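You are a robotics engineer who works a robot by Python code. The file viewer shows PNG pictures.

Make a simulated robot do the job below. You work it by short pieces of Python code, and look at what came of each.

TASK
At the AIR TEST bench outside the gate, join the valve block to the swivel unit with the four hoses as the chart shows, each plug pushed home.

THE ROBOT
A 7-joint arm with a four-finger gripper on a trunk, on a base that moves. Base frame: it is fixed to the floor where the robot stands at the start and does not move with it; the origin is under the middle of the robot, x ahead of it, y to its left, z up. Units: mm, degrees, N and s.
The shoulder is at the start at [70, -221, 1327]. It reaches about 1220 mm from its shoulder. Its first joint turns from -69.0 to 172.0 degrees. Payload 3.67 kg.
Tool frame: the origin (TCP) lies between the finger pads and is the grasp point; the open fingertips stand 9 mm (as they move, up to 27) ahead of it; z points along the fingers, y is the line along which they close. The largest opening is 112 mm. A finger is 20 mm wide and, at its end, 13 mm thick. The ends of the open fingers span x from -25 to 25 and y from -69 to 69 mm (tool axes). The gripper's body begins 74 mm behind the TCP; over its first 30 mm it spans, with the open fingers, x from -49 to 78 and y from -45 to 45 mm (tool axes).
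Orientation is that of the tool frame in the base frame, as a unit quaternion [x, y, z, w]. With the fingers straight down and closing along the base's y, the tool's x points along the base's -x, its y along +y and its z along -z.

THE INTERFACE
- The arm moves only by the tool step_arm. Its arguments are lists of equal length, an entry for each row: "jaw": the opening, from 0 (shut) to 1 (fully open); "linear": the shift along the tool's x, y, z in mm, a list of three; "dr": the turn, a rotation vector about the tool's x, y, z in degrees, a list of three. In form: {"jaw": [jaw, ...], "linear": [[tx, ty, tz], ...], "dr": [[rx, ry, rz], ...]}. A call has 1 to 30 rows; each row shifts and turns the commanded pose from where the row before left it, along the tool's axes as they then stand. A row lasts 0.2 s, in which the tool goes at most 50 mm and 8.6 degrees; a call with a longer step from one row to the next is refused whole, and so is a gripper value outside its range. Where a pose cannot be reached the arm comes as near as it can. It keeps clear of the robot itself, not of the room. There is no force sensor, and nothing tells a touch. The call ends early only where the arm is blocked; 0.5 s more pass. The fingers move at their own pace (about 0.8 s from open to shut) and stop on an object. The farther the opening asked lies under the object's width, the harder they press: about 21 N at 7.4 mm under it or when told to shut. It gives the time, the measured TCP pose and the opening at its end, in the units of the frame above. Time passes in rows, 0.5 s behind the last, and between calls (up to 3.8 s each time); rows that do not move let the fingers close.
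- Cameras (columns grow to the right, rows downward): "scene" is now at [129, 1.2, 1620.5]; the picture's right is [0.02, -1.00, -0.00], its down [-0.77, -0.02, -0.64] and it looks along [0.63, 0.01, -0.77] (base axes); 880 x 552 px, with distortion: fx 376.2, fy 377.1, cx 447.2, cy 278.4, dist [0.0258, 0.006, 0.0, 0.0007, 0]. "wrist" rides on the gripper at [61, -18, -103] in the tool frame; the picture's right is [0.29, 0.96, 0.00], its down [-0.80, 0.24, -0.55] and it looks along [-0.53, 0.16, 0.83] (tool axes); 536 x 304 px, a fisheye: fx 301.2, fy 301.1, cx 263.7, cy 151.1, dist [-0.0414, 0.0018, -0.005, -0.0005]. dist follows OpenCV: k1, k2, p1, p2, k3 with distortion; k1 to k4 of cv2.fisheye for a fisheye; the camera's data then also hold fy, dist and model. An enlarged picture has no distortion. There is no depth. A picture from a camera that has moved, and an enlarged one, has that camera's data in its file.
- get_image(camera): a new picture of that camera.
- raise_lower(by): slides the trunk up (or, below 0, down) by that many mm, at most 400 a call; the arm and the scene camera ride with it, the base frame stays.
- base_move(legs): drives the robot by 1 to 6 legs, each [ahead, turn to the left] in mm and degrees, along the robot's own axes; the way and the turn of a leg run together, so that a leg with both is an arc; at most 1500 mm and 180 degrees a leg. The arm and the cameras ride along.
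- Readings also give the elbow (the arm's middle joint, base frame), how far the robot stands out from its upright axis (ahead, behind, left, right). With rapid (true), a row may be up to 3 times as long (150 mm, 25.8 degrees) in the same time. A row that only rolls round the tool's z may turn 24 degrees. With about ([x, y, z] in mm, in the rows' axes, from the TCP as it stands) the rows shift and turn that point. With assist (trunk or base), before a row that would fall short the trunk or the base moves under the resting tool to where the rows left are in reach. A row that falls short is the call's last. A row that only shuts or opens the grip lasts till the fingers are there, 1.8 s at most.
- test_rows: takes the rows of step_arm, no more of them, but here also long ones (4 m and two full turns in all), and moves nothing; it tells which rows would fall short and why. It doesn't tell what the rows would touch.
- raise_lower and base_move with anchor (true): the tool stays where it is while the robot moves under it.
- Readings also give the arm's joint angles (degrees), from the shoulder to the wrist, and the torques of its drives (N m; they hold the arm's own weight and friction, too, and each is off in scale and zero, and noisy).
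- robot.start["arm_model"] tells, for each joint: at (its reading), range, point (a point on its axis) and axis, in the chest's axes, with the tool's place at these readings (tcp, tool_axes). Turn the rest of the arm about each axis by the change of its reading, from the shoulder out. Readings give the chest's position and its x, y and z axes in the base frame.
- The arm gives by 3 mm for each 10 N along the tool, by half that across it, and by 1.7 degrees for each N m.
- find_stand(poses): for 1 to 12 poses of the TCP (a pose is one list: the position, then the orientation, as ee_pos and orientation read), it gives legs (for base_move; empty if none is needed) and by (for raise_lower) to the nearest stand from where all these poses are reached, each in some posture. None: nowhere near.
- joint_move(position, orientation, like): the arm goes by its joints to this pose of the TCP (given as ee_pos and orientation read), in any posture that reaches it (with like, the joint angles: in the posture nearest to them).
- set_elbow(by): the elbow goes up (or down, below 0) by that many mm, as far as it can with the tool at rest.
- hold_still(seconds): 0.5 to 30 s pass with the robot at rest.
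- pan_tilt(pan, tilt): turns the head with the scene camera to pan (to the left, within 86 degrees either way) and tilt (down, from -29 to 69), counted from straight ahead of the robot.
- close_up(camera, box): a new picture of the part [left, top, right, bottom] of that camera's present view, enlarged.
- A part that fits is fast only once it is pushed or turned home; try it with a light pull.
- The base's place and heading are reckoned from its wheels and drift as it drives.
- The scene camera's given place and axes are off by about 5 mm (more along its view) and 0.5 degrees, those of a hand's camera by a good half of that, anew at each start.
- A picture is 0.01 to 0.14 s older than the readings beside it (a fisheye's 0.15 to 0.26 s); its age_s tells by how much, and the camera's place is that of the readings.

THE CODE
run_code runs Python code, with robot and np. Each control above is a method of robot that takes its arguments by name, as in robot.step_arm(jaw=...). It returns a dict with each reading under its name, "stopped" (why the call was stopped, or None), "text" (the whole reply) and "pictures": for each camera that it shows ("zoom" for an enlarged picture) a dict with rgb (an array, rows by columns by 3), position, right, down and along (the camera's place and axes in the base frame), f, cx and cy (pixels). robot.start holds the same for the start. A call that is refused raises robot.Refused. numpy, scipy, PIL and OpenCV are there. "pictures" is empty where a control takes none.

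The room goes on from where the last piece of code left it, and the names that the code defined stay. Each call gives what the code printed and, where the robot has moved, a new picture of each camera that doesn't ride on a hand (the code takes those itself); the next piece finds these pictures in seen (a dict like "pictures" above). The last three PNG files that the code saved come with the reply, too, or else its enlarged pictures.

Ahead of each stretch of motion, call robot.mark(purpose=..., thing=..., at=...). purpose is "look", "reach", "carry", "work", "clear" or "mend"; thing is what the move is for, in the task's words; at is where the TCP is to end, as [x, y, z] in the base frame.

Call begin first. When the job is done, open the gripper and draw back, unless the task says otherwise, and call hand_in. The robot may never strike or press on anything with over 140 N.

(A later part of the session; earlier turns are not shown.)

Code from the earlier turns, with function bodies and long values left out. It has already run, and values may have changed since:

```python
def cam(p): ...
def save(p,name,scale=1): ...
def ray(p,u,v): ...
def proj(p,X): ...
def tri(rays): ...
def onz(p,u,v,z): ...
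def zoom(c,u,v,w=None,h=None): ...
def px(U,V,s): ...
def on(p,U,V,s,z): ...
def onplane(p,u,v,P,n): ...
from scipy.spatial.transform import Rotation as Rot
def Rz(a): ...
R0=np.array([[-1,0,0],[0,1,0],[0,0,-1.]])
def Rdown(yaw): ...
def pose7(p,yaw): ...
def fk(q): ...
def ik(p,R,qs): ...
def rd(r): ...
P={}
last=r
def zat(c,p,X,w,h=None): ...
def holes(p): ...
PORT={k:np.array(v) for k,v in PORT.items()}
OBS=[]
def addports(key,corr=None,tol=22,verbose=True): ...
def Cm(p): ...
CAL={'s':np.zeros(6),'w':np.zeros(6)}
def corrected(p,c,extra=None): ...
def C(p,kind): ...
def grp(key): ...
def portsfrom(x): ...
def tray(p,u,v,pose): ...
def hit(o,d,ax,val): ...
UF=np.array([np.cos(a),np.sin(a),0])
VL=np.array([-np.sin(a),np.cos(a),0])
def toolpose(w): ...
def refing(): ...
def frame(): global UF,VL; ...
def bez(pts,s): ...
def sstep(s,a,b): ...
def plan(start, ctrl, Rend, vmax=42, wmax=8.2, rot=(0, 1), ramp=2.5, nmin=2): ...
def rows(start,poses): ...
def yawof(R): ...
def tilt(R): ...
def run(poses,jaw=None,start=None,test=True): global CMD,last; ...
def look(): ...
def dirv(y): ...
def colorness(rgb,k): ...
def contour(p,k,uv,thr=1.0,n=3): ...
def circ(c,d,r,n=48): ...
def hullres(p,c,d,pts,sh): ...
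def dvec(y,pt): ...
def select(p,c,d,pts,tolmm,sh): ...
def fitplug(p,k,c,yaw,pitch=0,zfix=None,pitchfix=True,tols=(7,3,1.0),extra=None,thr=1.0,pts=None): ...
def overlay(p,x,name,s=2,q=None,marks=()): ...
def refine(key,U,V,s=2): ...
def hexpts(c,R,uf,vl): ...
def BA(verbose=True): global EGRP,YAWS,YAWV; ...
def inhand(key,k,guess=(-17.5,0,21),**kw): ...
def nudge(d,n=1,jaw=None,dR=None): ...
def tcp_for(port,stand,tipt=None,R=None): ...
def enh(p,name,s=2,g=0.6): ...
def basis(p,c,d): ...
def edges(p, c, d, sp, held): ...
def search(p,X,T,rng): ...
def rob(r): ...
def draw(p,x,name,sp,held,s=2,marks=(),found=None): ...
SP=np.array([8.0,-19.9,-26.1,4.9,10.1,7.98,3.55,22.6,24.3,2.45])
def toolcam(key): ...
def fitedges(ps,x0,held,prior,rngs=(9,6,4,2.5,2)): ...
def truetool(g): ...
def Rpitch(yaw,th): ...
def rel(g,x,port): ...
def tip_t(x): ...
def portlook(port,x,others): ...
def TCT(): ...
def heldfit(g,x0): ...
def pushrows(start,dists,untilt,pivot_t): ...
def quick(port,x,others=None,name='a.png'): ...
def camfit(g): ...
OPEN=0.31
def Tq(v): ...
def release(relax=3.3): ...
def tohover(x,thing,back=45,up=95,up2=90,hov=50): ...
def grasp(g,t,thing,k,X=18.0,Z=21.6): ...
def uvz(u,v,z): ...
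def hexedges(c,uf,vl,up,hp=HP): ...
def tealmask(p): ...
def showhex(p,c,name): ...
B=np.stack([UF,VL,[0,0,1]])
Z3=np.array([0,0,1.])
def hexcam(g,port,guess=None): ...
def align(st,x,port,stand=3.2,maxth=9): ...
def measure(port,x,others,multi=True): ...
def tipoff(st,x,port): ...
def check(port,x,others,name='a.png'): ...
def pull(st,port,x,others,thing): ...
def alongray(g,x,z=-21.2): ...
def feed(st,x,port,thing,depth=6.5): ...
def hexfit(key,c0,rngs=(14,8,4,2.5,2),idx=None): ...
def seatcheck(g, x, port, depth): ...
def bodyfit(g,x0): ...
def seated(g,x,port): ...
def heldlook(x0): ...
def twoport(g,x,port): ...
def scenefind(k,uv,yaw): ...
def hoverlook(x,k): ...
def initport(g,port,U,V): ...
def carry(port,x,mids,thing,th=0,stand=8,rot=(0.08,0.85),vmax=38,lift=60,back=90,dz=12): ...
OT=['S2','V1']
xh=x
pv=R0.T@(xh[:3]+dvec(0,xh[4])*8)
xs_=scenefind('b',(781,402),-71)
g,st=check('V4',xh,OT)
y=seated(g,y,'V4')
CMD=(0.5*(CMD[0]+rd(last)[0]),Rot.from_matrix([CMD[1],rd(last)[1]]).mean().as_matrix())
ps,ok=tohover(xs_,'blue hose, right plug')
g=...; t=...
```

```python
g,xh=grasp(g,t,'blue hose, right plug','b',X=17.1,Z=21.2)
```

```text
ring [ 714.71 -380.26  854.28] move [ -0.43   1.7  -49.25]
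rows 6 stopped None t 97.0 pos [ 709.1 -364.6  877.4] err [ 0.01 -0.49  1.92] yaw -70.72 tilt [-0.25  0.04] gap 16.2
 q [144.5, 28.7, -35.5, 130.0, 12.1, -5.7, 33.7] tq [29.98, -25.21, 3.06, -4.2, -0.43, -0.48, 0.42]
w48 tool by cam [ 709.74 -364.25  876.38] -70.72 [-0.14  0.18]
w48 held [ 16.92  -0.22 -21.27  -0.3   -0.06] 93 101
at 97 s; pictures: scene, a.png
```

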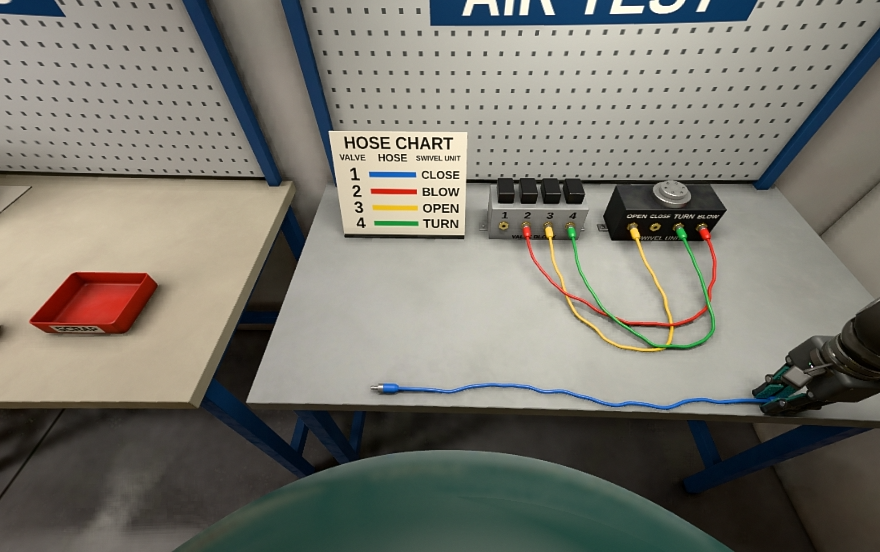

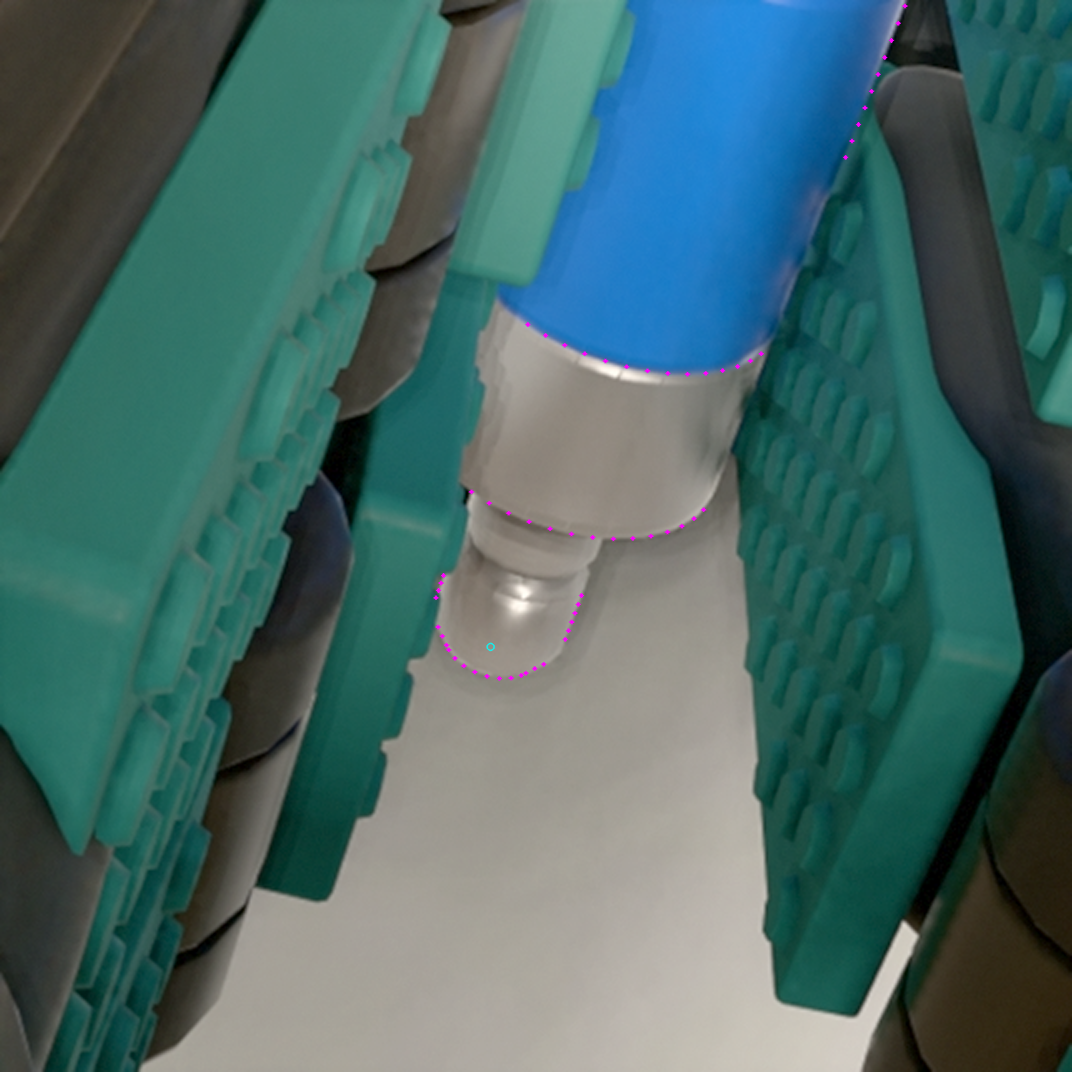

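```python
OT=['V1'];xg_=xh.copy()
if carry('S2',xh,[uvz(690,-590,1000)],'blue hose, right plug to CLOSE',back=105,dz=40,lift=70,rot=(0.2,0.85)):
    g,xh,st=measure('S2',xh,OT);save(P[g],'w.png',1.5)
```

```text
[(548, -579, 883, -90), (554, -580, 900, -90), (574, -579, 924, -90), (605, -575, 944, -88), (633, -569, 954, -80), (655, -564, 960, -71), (675, -558, 963, -63), (693, -552, 964, -55), (711, -545, 964, -47), (729, -538, 963, -39), (746, -532, 961, -31), (765, -524, 958, -23), (785, -516, 954, -15), (808, -507, 948, -7), (839, -497, 938, 0), (868, -491, 927, 0), (885, -490, 920, 0), (891, -489, 918, 0), (891, -489, 918, 0)]
every row is in reach
rows 19 stopped None t 101.1 pos [1001.9 -165.6  918.1] err [-1.29 -0.22 -0.17] yaw 19.23 tilt [-0.06 -0.36] gap 16.2
 q [131.7, 22.2, -6.1, 95.8, -17.7, -33.8, -6.0] tq [49.39, -16.24, 5.65, -12.58, -0.4, -0.4, 0.58]
held [ 16.72  -0.29 -21.04  -0.45  -0.33] 92 101
w49 hex corr [-1.34 -0.53  0.67] 61 66
w49 tip-port (u,v,z) [-10.25  -1.66   1.59] ring [-34.55  -1.44   1.56] plug yaw,pitch -0.5 0.1
lag [-2.18 -1.34  1.23] tilt [ 0.01 -0.38]
at 101 s; pictures: scene, a.png, w.png
```

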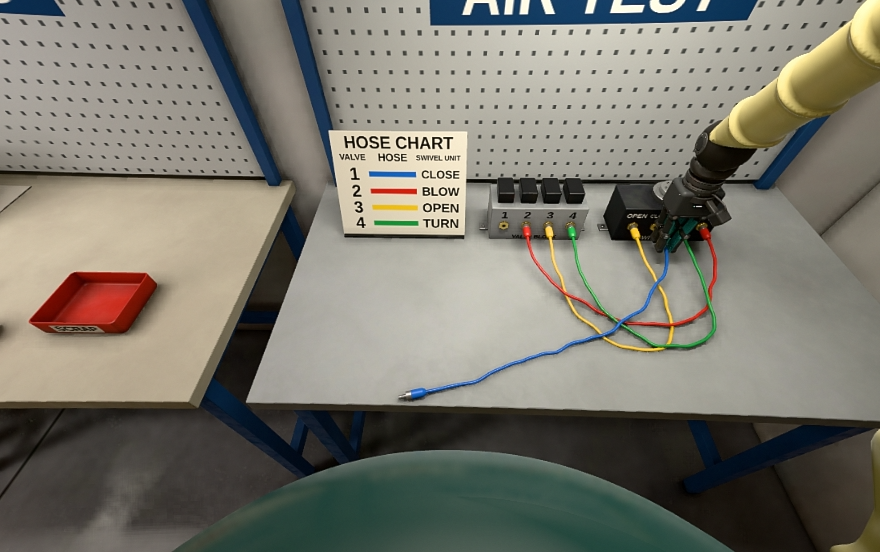

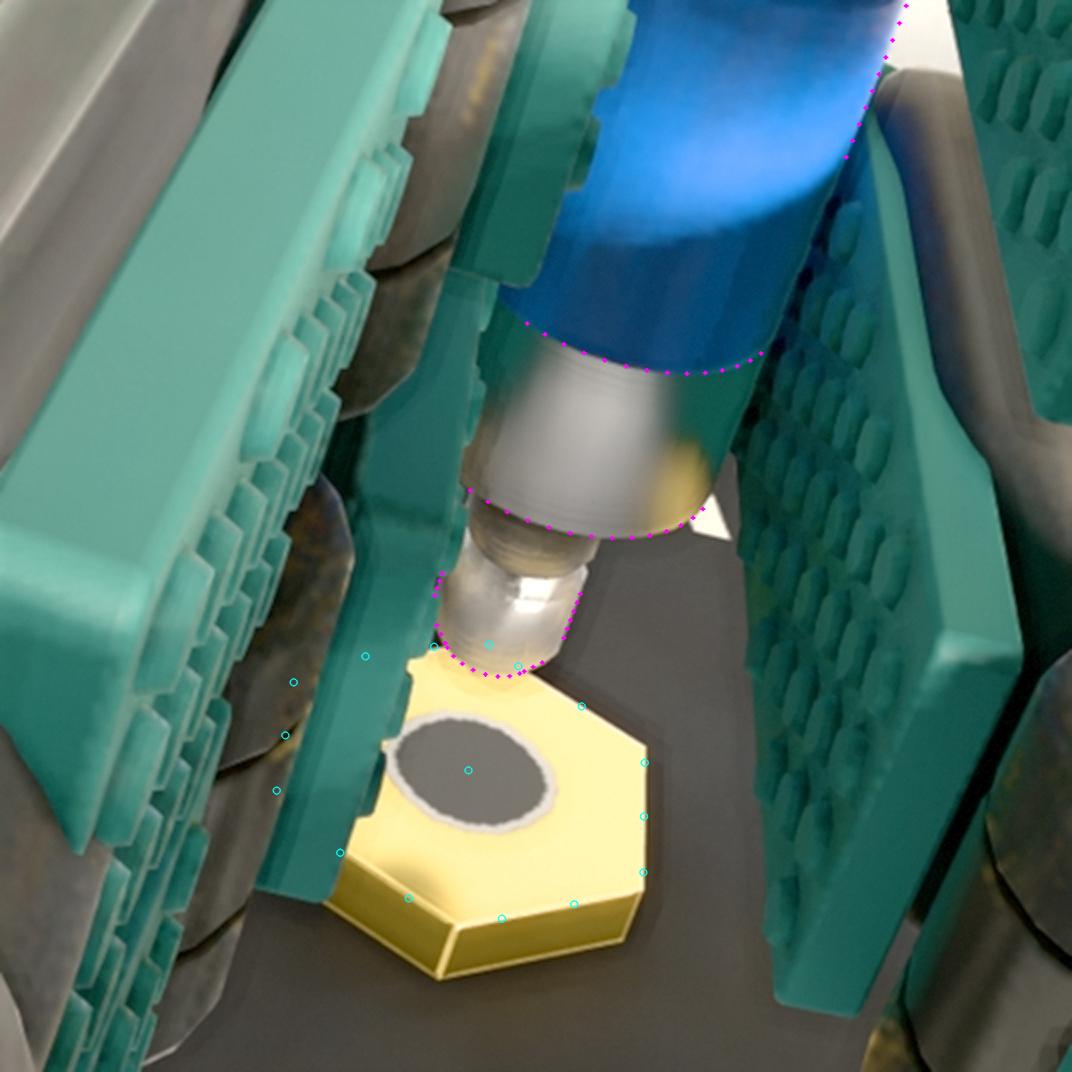

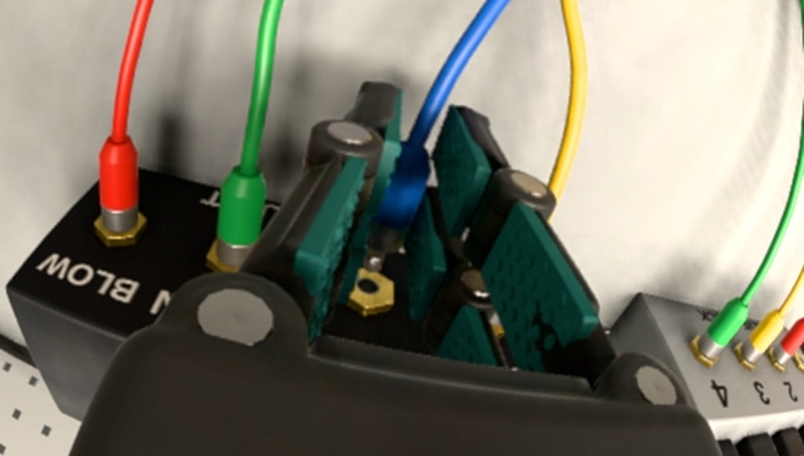

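```python
cw=corrected(P[g],CAL['w'],EGRP[g]);P[g+'N']=zat('wrist',cw,PORT['S4']-UF*5,60,60)
c,ni,nt,p=hexfit(g+'N',PORT['S4']-EGRP[g][:3],rngs=(14,8,4,2.5),idx=list(range(0,28))+list(range(42,56)));print(c,ni,nt);showhex(p,c,'a.png')
OBS.append((g+'N','S4',*proj(p,c)[0]))
xh=alongray(g,xh,-21.25);xh[4]=0
st=twoport(g,xh,'S2');print('lag',B@(st[0]-CMD[0]))
enh(zat('wrist',cw,PORT['V3']-UF*10,80,80),'b.png',2,0.8)
```

```text
[1086.05 -247.65  896.17] 23 39
w49 hex corr [-1.34 -0.53  0.68] 62 66
w49 ports ['S2', 'S4'] pose corr [-0.49 -0.34 -0.13  0.04  0.02 -0.06] cost 0.9
w49 tip-port (u,v,z) [-9.37 -1.28  0.71] ring [-33.66  -1.03   0.56] plug yaw,pitch -0.6 0.4
w49 tip-port (u,v,z) [-9.59 -1.39  0.96] ring [-33.89  -1.15   0.8 ] plug yaw,pitch -0.6 0.4
lag [-1.65 -1.07  0.67]
at 101 s; pictures: a.png, b.png
```

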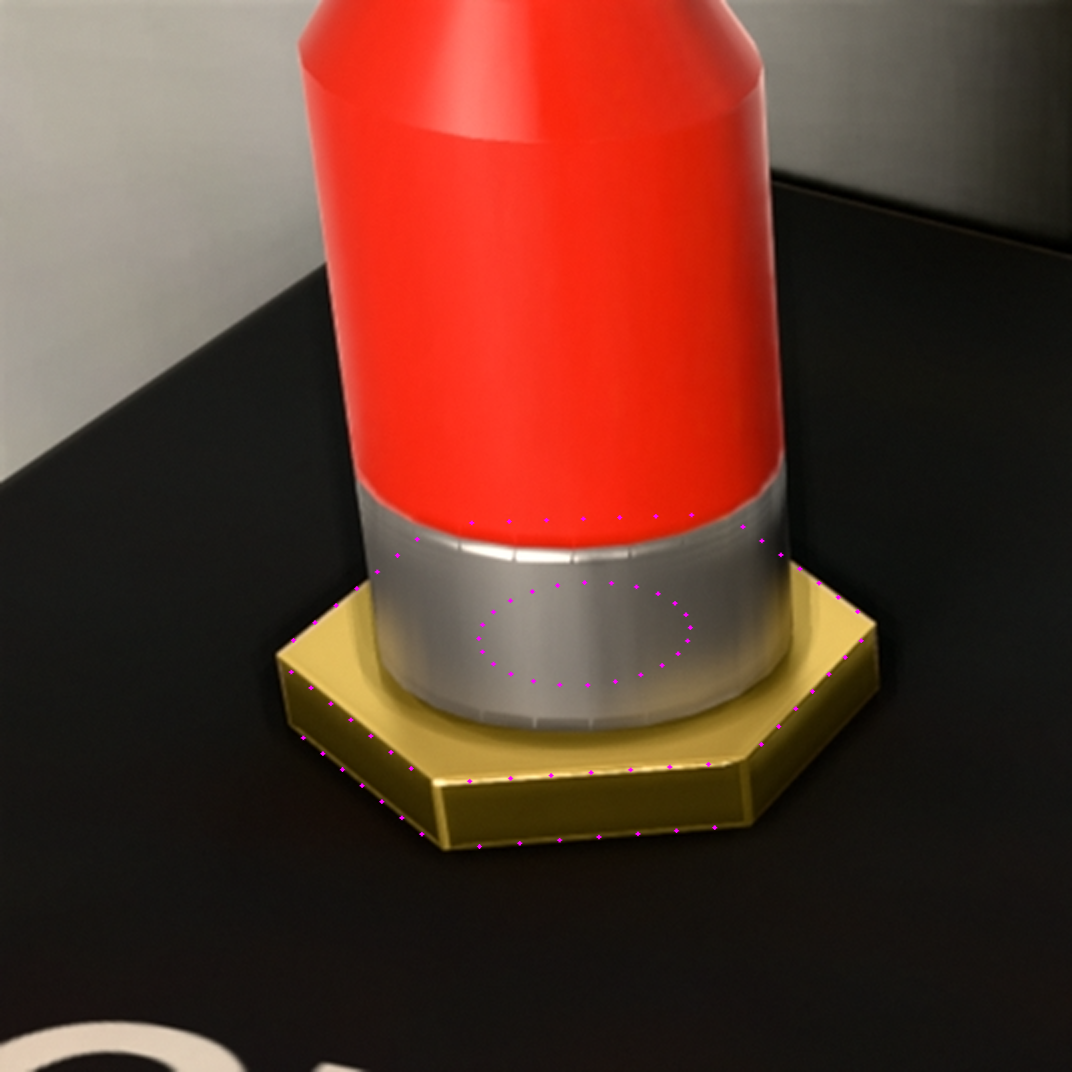

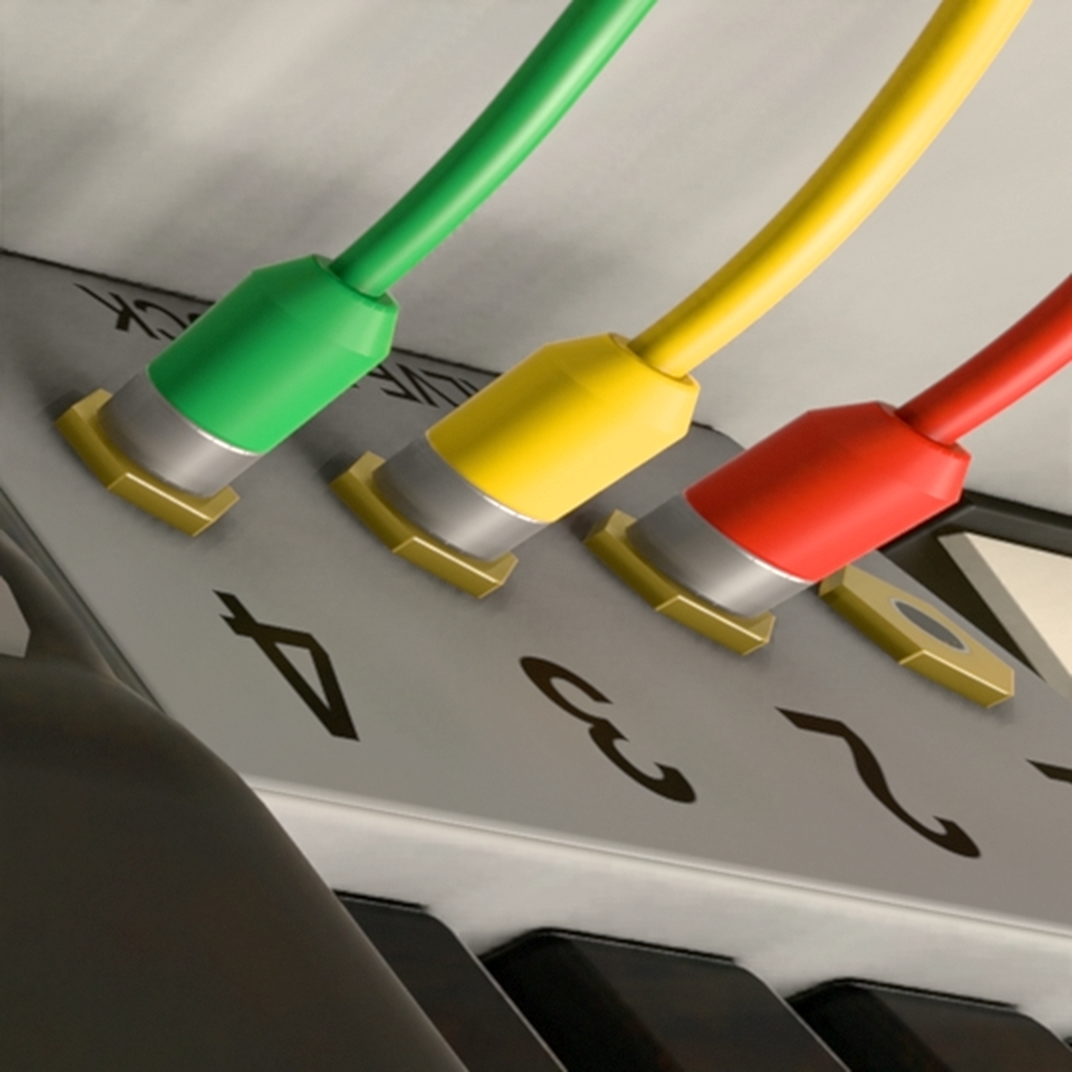

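```python
feed(st,xh,'S2','blue hose plug into CLOSE')
g,st=check('S2',xh,OT);c,p=seatcheck(g,xh,'S2',4.8)
```

```text
rows 5 stopped None t 102.7 pos [1015.2 -158.9  919.3] err [-1.5   1.37  1.32] yaw 19.23 tilt [-0.06 -0.36] gap 16.2
 q [130.4, 22.0, -5.2, 93.2, -17.2, -35.4, -6.2] tq [50.83, -16.18, 5.2, -16.48, -0.62, 0.35, 0.53]
w50 tip-port (u,v,z) [6.21 0.71 1.25] ring [-18.08   0.92   1.15] plug yaw,pitch -0.5 0.2
lag [-0.24  0.67  1.35] tilt [ 0.03 -0.23]
nut fit 24 27 shift from guess [-0.07  0.22 -1.19] depth 4.87 tcp-cmd [-1.58 -0.29  1.31]
at 103 s; pictures: scene, a.png
```

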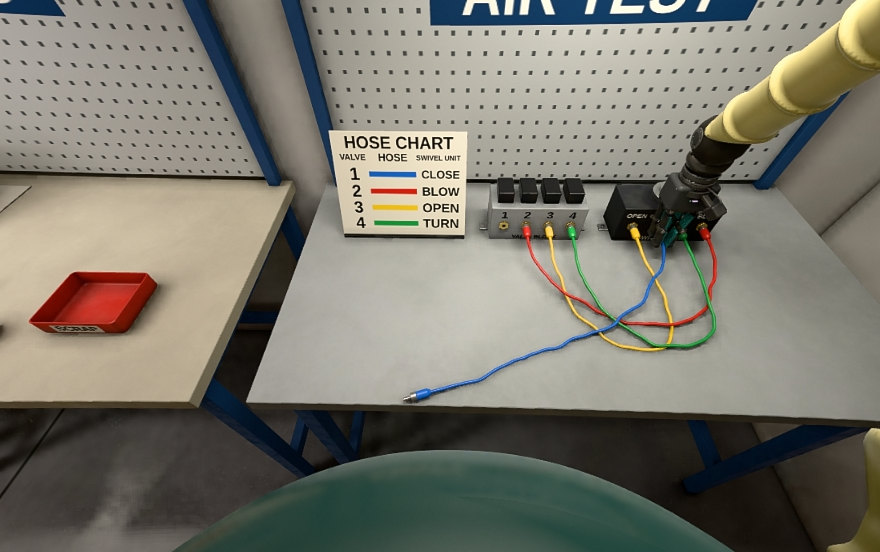

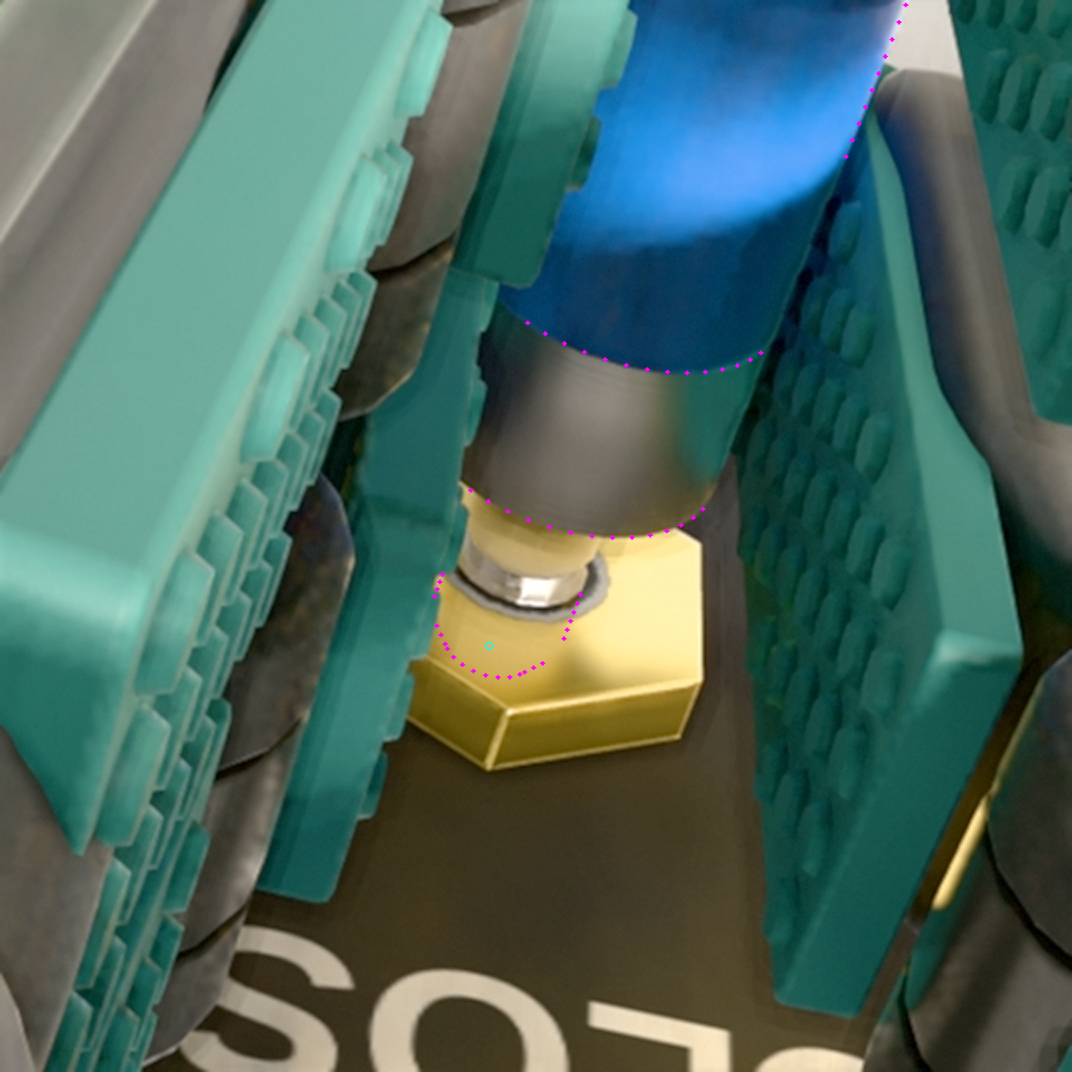

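```python
pv=R0.T@(xh[:3]+dvec(0,xh[4])*8)
ps=pushrows(CMD,[3.5,8,12,15.5,17.3],[0,0,0.3,0.6,0.8],pv);ps=[(p-Z3*0.3,R) for p,R in ps]
run(ps,test=False)
g,st=check('S2',xh,OT);y=seated(g,xh,'S2')
```

```text
rows 5 stopped None t 104.0 pos [1024.8 -157.2  919. ] err [-7.94 -2.58  1.67] yaw 19.23 tilt [-0.19  0.43] gap 16.2
 q [129.3, 22.0, -4.5, 91.1, -16.8, -37.3, -6.4] tq [55.61, -20.09, 10.07, -32.05, 0.23, 4.46, 0.38]
w51 tip-port (u,v,z) [14.59 -0.25  0.31] ring [-9.71 -0.    0.48] plug yaw,pitch -0.6 -0.4
lag [-8.64 -0.3   1.51] tilt [-0.17  0.39]
w51 body [ 16.42  -0.19 -21.15   0.32  -0.02]
nut fit 16 19 shift from guess [-0.99 -0.11  0.57] depth 14.99 tcp-cmd [-7.81 -0.28  0.44]
at 104 s; pictures: scene, a.png
```

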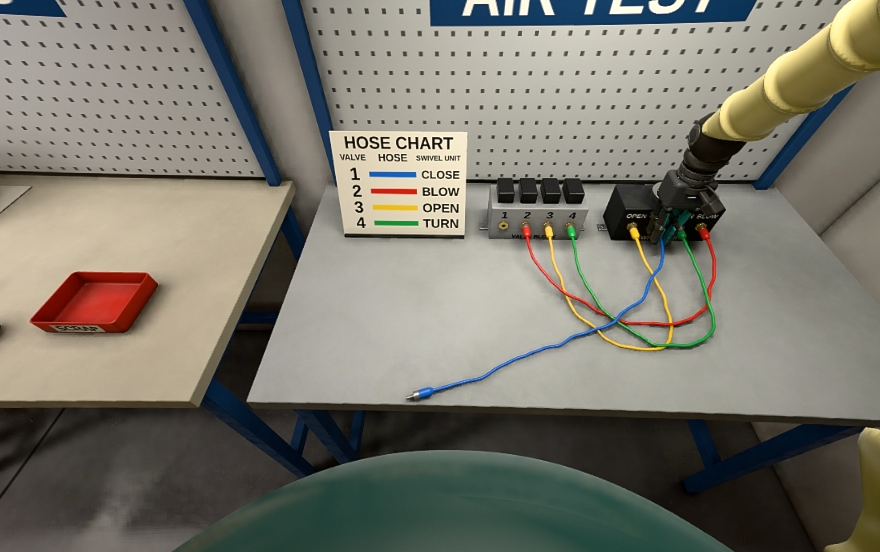

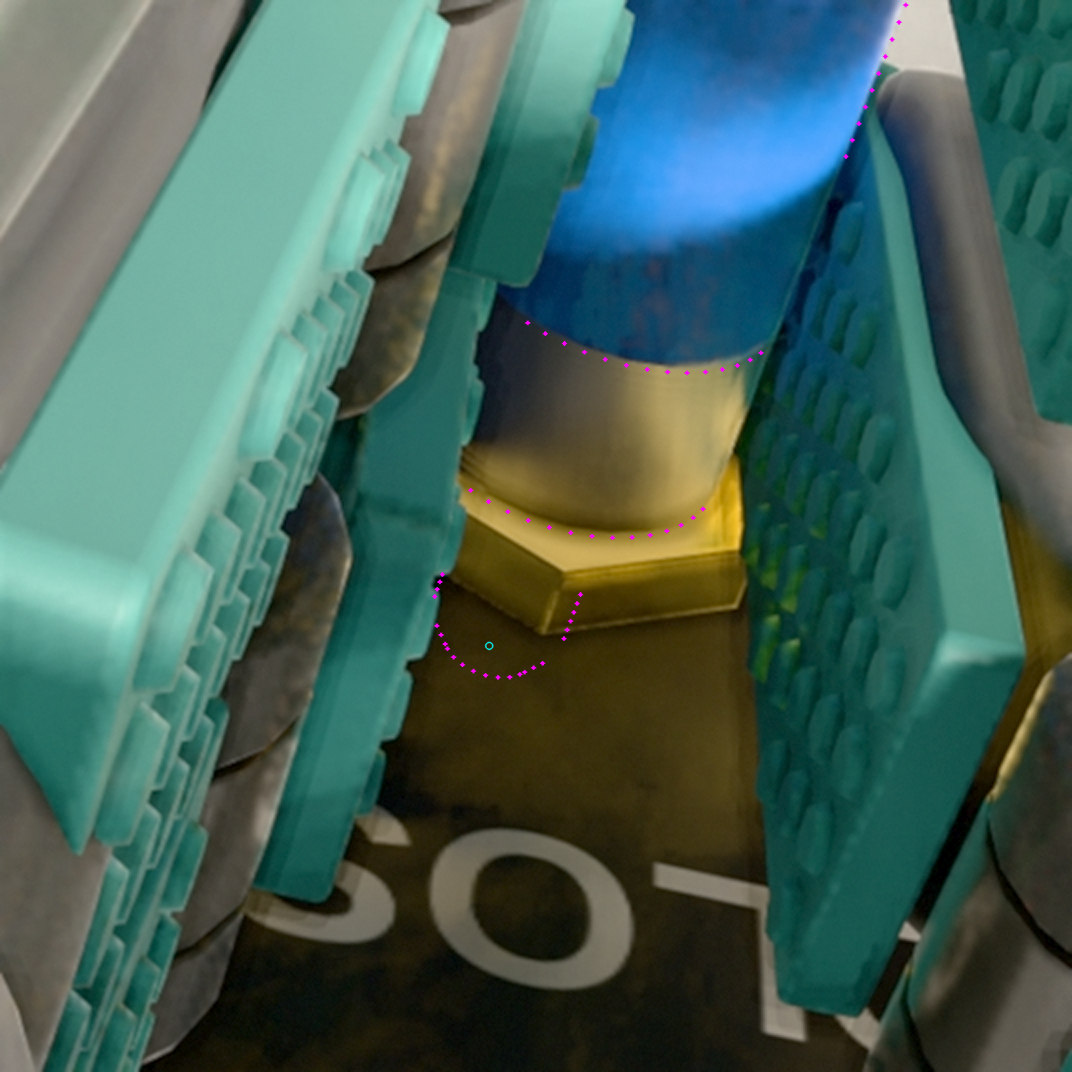

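```python
CMD=(CMD[0]+UF*0.7,CMD[1])  # bookkeeping only
g,st=pull(st,'S2',xh,OT,'blue hose plug in CLOSE');y=seated(g,y,'S2')
xs_=scenefind('b',(423,394),125)
```

```text
rows 3 stopped None t 104.9 pos [1024.  -157.5  918.9] err [2.71 1.16 1.22] yaw 19.11 tilt [ 0.21 -0.55] gap 16.2
 q [130.0, 21.7, -5.1, 92.4, -17.0, -35.4, -6.0] tq [48.5, -14.72, 4.56, -11.92, -0.31, -1.21, 0.37]
w52 tip-port (u,v,z) [14.32  0.34  0.43] ring [-9.98  0.59  0.21] plug yaw,pitch -0.6 0.5
lag [2.91 0.44 0.62] tilt [ 0.21 -0.52]
w52 body [ 16.05  -0.21 -21.05   0.3    0.27]
nut fit 13 19 shift from guess [-0.95 -0.11  0.61] depth 14.95 tcp-cmd [ 4.33 -0.11 -0.53]
scene hull [494.89 216.41 854.3  127.48  -0.  ] 255 0.08
scene edges [494.74 216.89 854.3  127.52  -0.  ] 95 95 uv 539 40
at 105 s; pictures: scene, a.png, s.png
```

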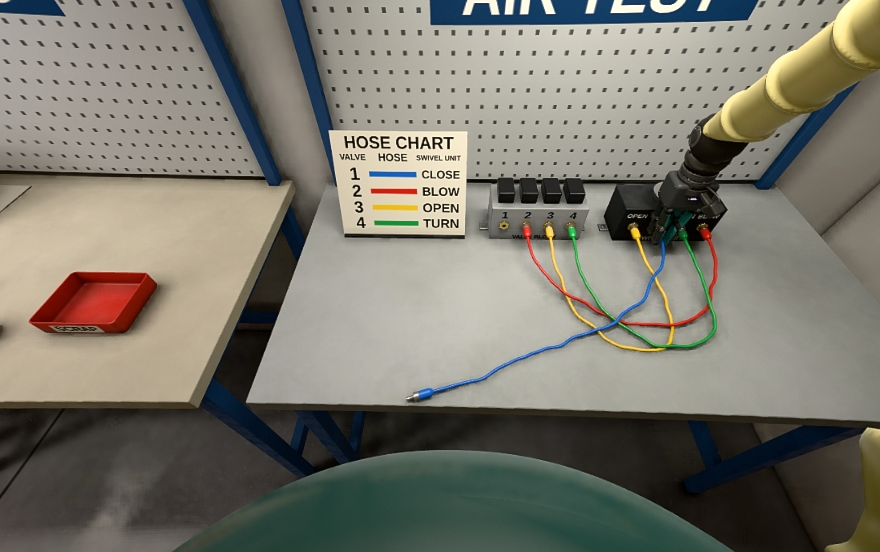

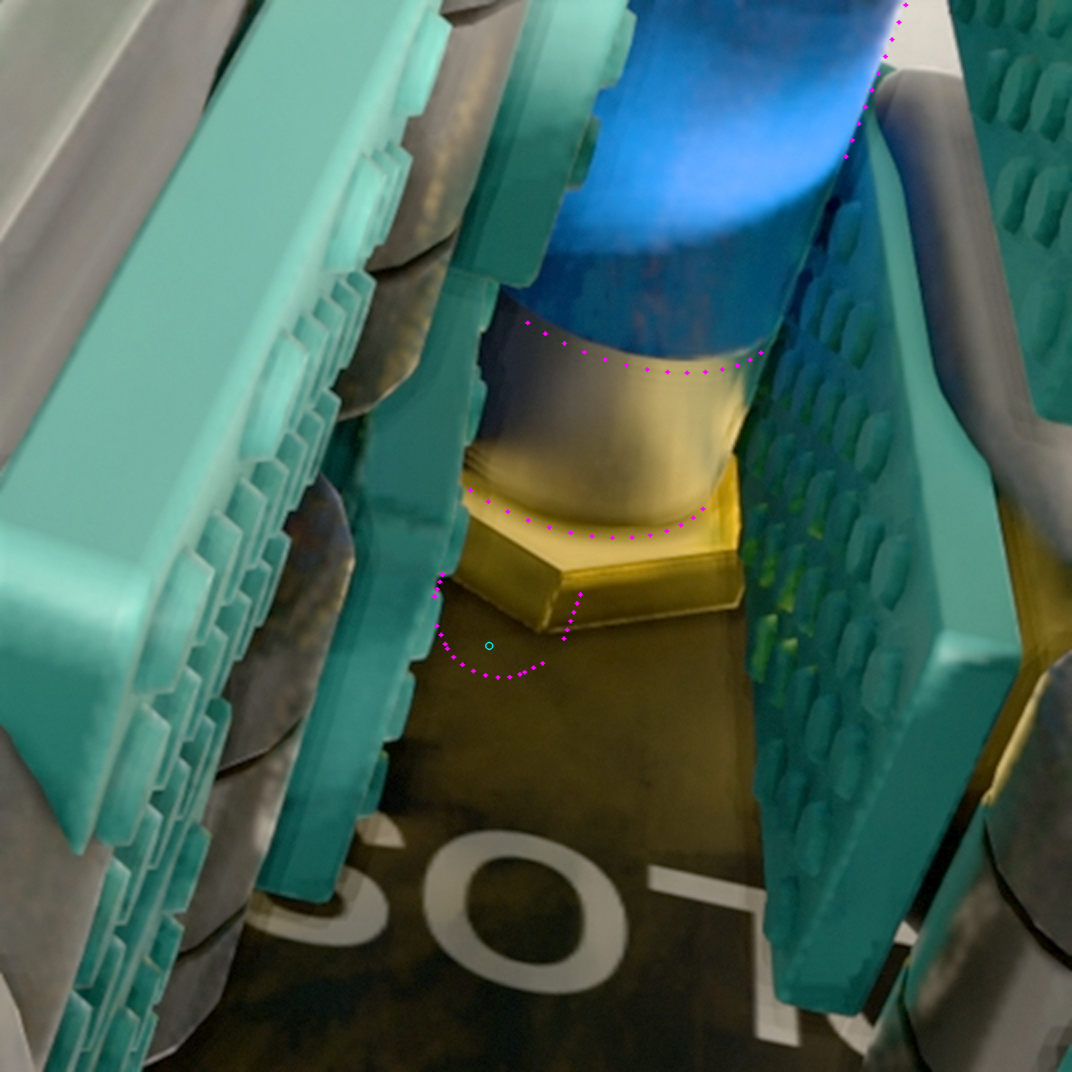

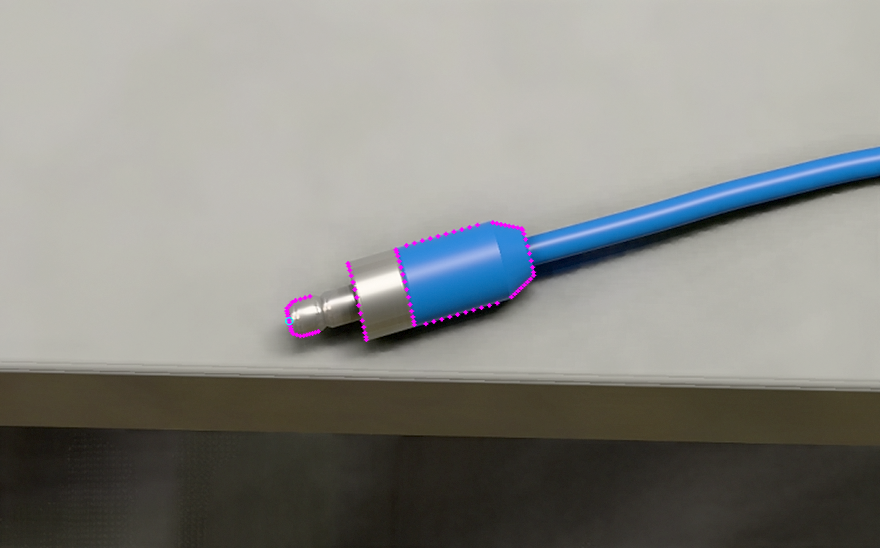

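```python
release(3.8)
CMD=(0.5*(CMD[0]+rd(last)[0]),Rot.from_matrix([CMD[1],rd(last)[1]]).mean().as_matrix())
ps,ok=tohover(xs_,'blue hose, left plug')
print([(round(p[0]@UF),round(p[0]@VL),round(p[0][2])) for p in ps])
L_,D_=rows(CMD,ps+[(ps[-1][0]-Z3*25,ps[-1][1]),(ps[-1][0]-Z3*52,ps[-1][1])]);tt=robot.test_rows(jaw=[OPEN]*len(L_),linear=L_,dr=D_)['text'];print(tt)
if ok and tt.startswith('every'):
    run(ps+[ps[-1]],test=False);g,t=hoverlook(xs_,'b')
```

```text
rows 2 stopped None t 105.8 pos [1025.  -157.3  918.8] err [0.13 0.09 1.12] yaw 19.23 tilt [ 0.15 -0.21] gap 34.7
 q [129.7, 21.8, -4.9, 91.7, -16.9, -36.3, -6.2] tq [50.0, -15.46, 6.03, -14.87, -0.44, -0.53, 0.56]
20 every row is in reach
[(913, -489, 927), (902, -484, 951), (875, -461, 972), (846, -429, 983), (818, -394, 990), (793, -361, 993), (771, -331, 995), (751, -303, 996), (732, -275, 997), (714, -248, 996), (696, -221, 995), (678, -194, 994), (660, -166, 992), (641, -136, 989), (621, -103, 984), (598, -67, 977), (576, -30, 967), (555, 4, 952), (545, 21, 935), (544, 23, 926)]
every row is in reach
rows 21 stopped None t 111.2 pos [504.4 203.2 927.8] err [-1.31  0.59  1.5 ] yaw 127.54 tilt [-0.15 -0.05] gap 34.7
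 q [139.4, -8.0, 39.0, 136.9, -73.5, -19.8, 0.0] tq [33.32, 11.49, 7.43, -2.49, -0.23, -0.52, 0.49]
w53 tool by cam [505.07 200.69 926.96] 127.43 [-0.03 -0.12]
hull [ 18.44  -1.16 -78.29   0.03   0.  ] edges [ 16.41  -1.74 -73.46   0.18  -0.19] 77 94
z of TCP: cmd 926.3 ee 927.8 cam 927.0 by size 927.8
at 111 s; pictures: scene, a.png
```

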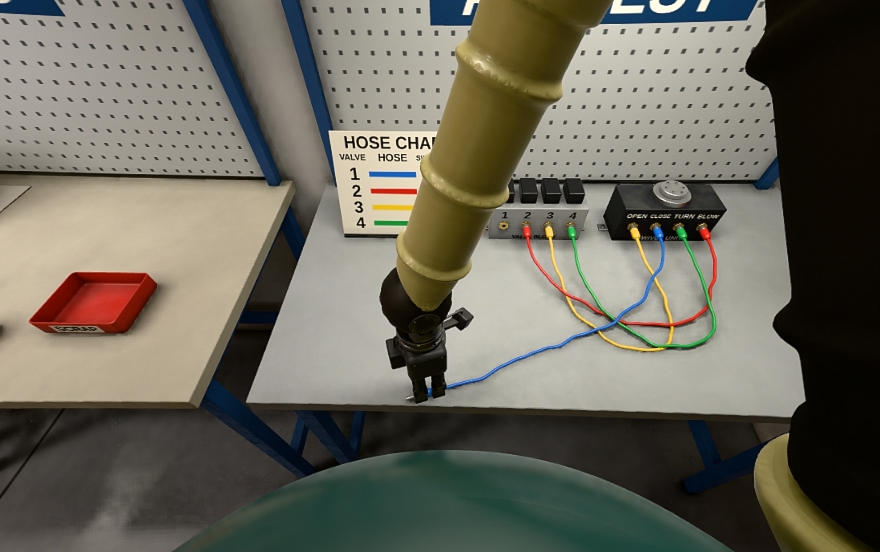

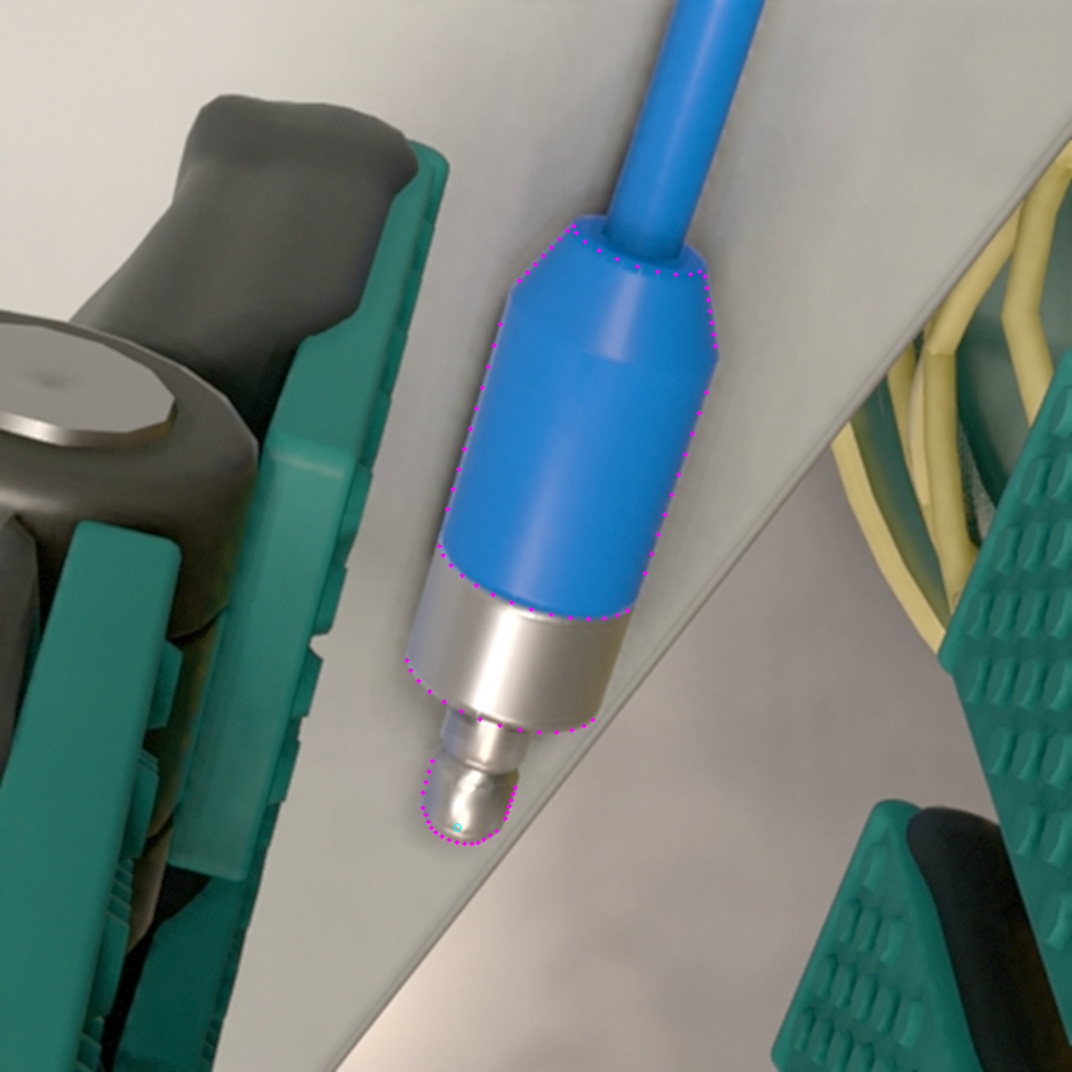

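```python
g,xh=grasp(g,t,'blue hose, left plug','b',X=18.5,Z=22.5)
x,ni,nt,sd=fitedges([toolcam(g+'Q'),toolcam(g+'T')],[17.2,-0.2,-21.7,0,0],True,lambda x:[x[3]/0.4,(x[1]+0.2)/0.3,x[4]/0.3]);print(x,ni,nt);draw(toolcam(g+'Q'),x,'b.png',SP,True)
```

```text
ring [496.15 216.03 854.33] move [  2.7   -0.57 -50.56]
rows 6 stopped None t 113.3 pos [507.7 202.8 876.8] err [ 0.26  1.42 -0.03] yaw 127.79 tilt [0. 0.] gap 15.8
 q [133.2, -10.7, 36.0, 135.3, -89.3, -19.1, 13.7] tq [36.07, 11.37, 7.11, -2.62, -0.33, -0.46, 0.5]
w54 tool by cam [509.27 201.92 876.84] 127.73 [-0.07  0.19]
w54 held [ 18.43  -0.31 -21.05  -0.23  -0.14] 87 98
[ 18.33  -0.34 -20.92  -0.21  -0.14] 87 98
at 113 s; pictures: scene, a.png, b.png
```

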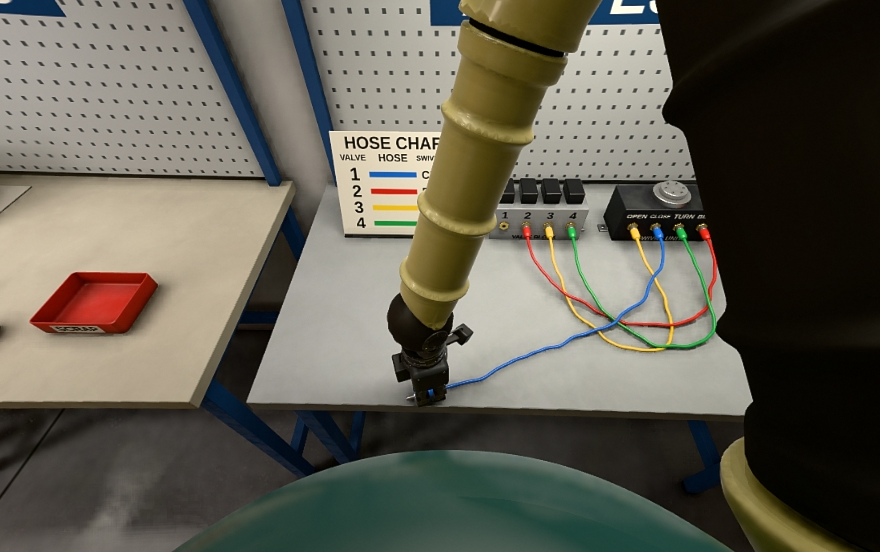

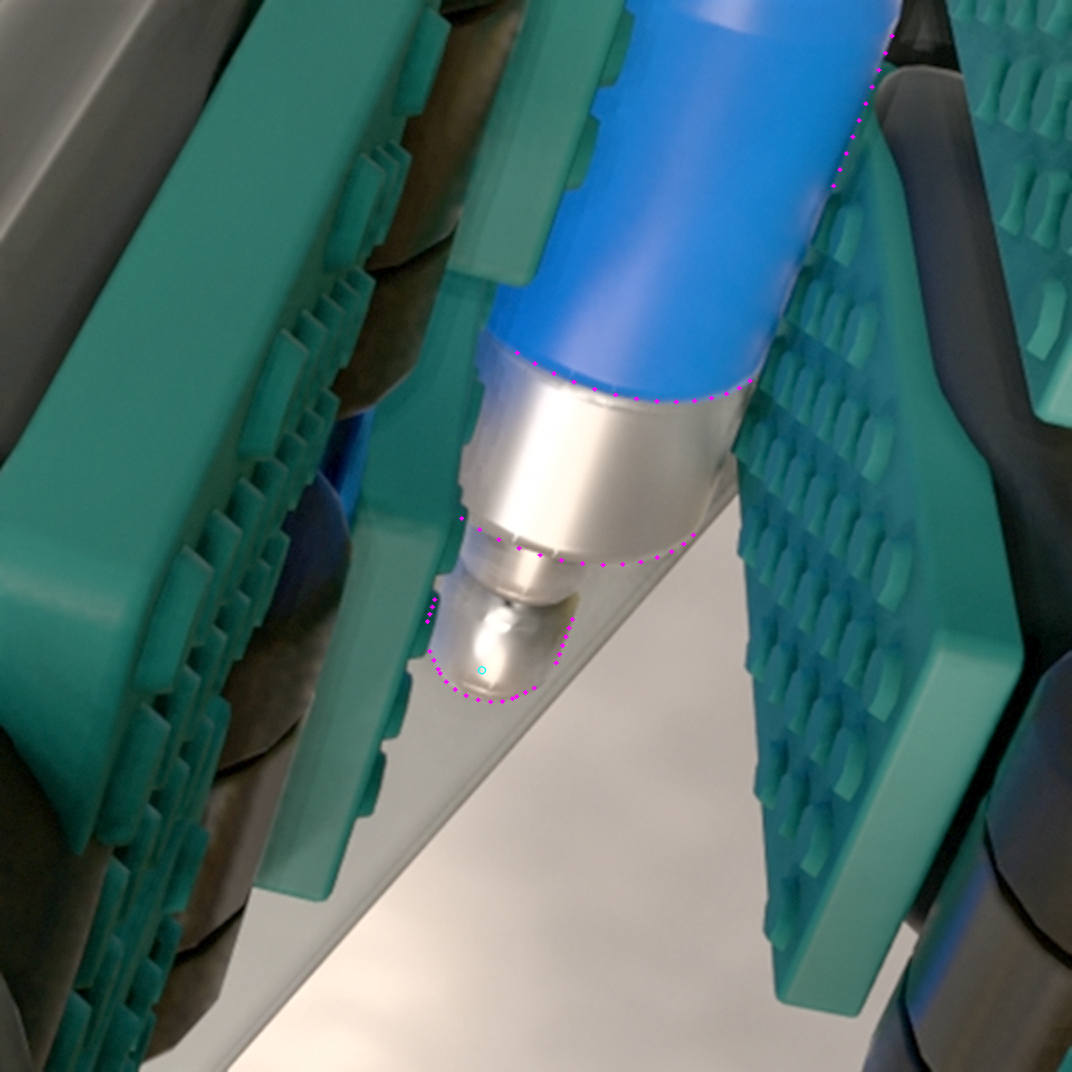

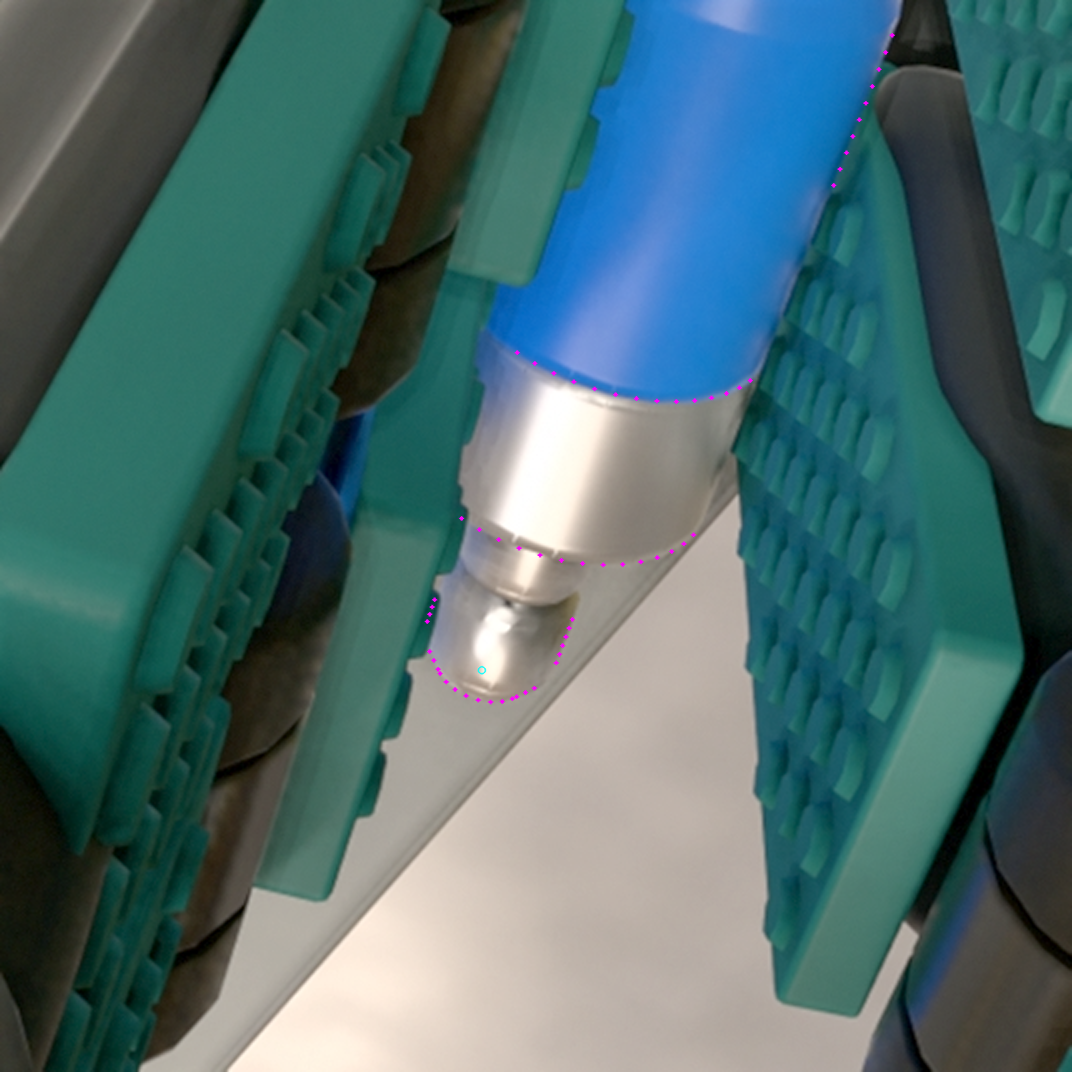

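```python
OT=[];xg_=xh.copy();xh=alongray(g,xh,-21.3)
if carry('V1',xh,[uvz(660,-70,965)],'blue hose, left plug to valve 1',back=105,dz=15,lift=70,rot=(0.06,0.85)):
    g,xh,st=measure('V1',xh,OT);save(P[g],'w.png',1.5)
```

```text
[(547, 21, 883, 108), (552, 17, 900, 108), (570, 4, 920, 102), (591, -11, 931, 94), (610, -25, 937, 86), (628, -36, 941, 78), (645, -47, 943, 70), (662, -57, 944, 62), (679, -67, 944, 54), (696, -76, 944, 46), (713, -85, 943, 38), (732, -94, 941, 30), (752, -103, 939, 22), (774, -112, 936, 14), (801, -121, 932, 6), (835, -130, 927, 0), (865, -135, 922, 0), (883, -136, 919, 0), (889, -136, 918, 0), (889, -136, 918, 0)]
every row is in reach
rows 20 stopped None t 117.5 pos [883.9 169.3 920.2] err [-0.15  1.72  1.9 ] yaw 19.58 tilt [ 0.17 -0.32] gap 15.8
 q [127.7, 8.3, 20.6, 101.1, -39.0, -35.4, 39.8] tq [51.7, -1.39, 9.04, -11.32, -0.42, -0.34, 0.36]
held [ 19.67   0.12 -22.79   0.19   0.5 ] 94 103
w55 hex corr [ 1.35  0.54 -2.86] 29 35
w55 tip-port (u,v,z) [-5.38  2.39 -2.41] ring [-29.68   2.2   -2.78] plug yaw,pitch 0.4 0.9
lag [ 1.38  1.83 -1.42] tilt [ 0.22 -0.37]
at 118 s; pictures: scene, a.png, w.png
```

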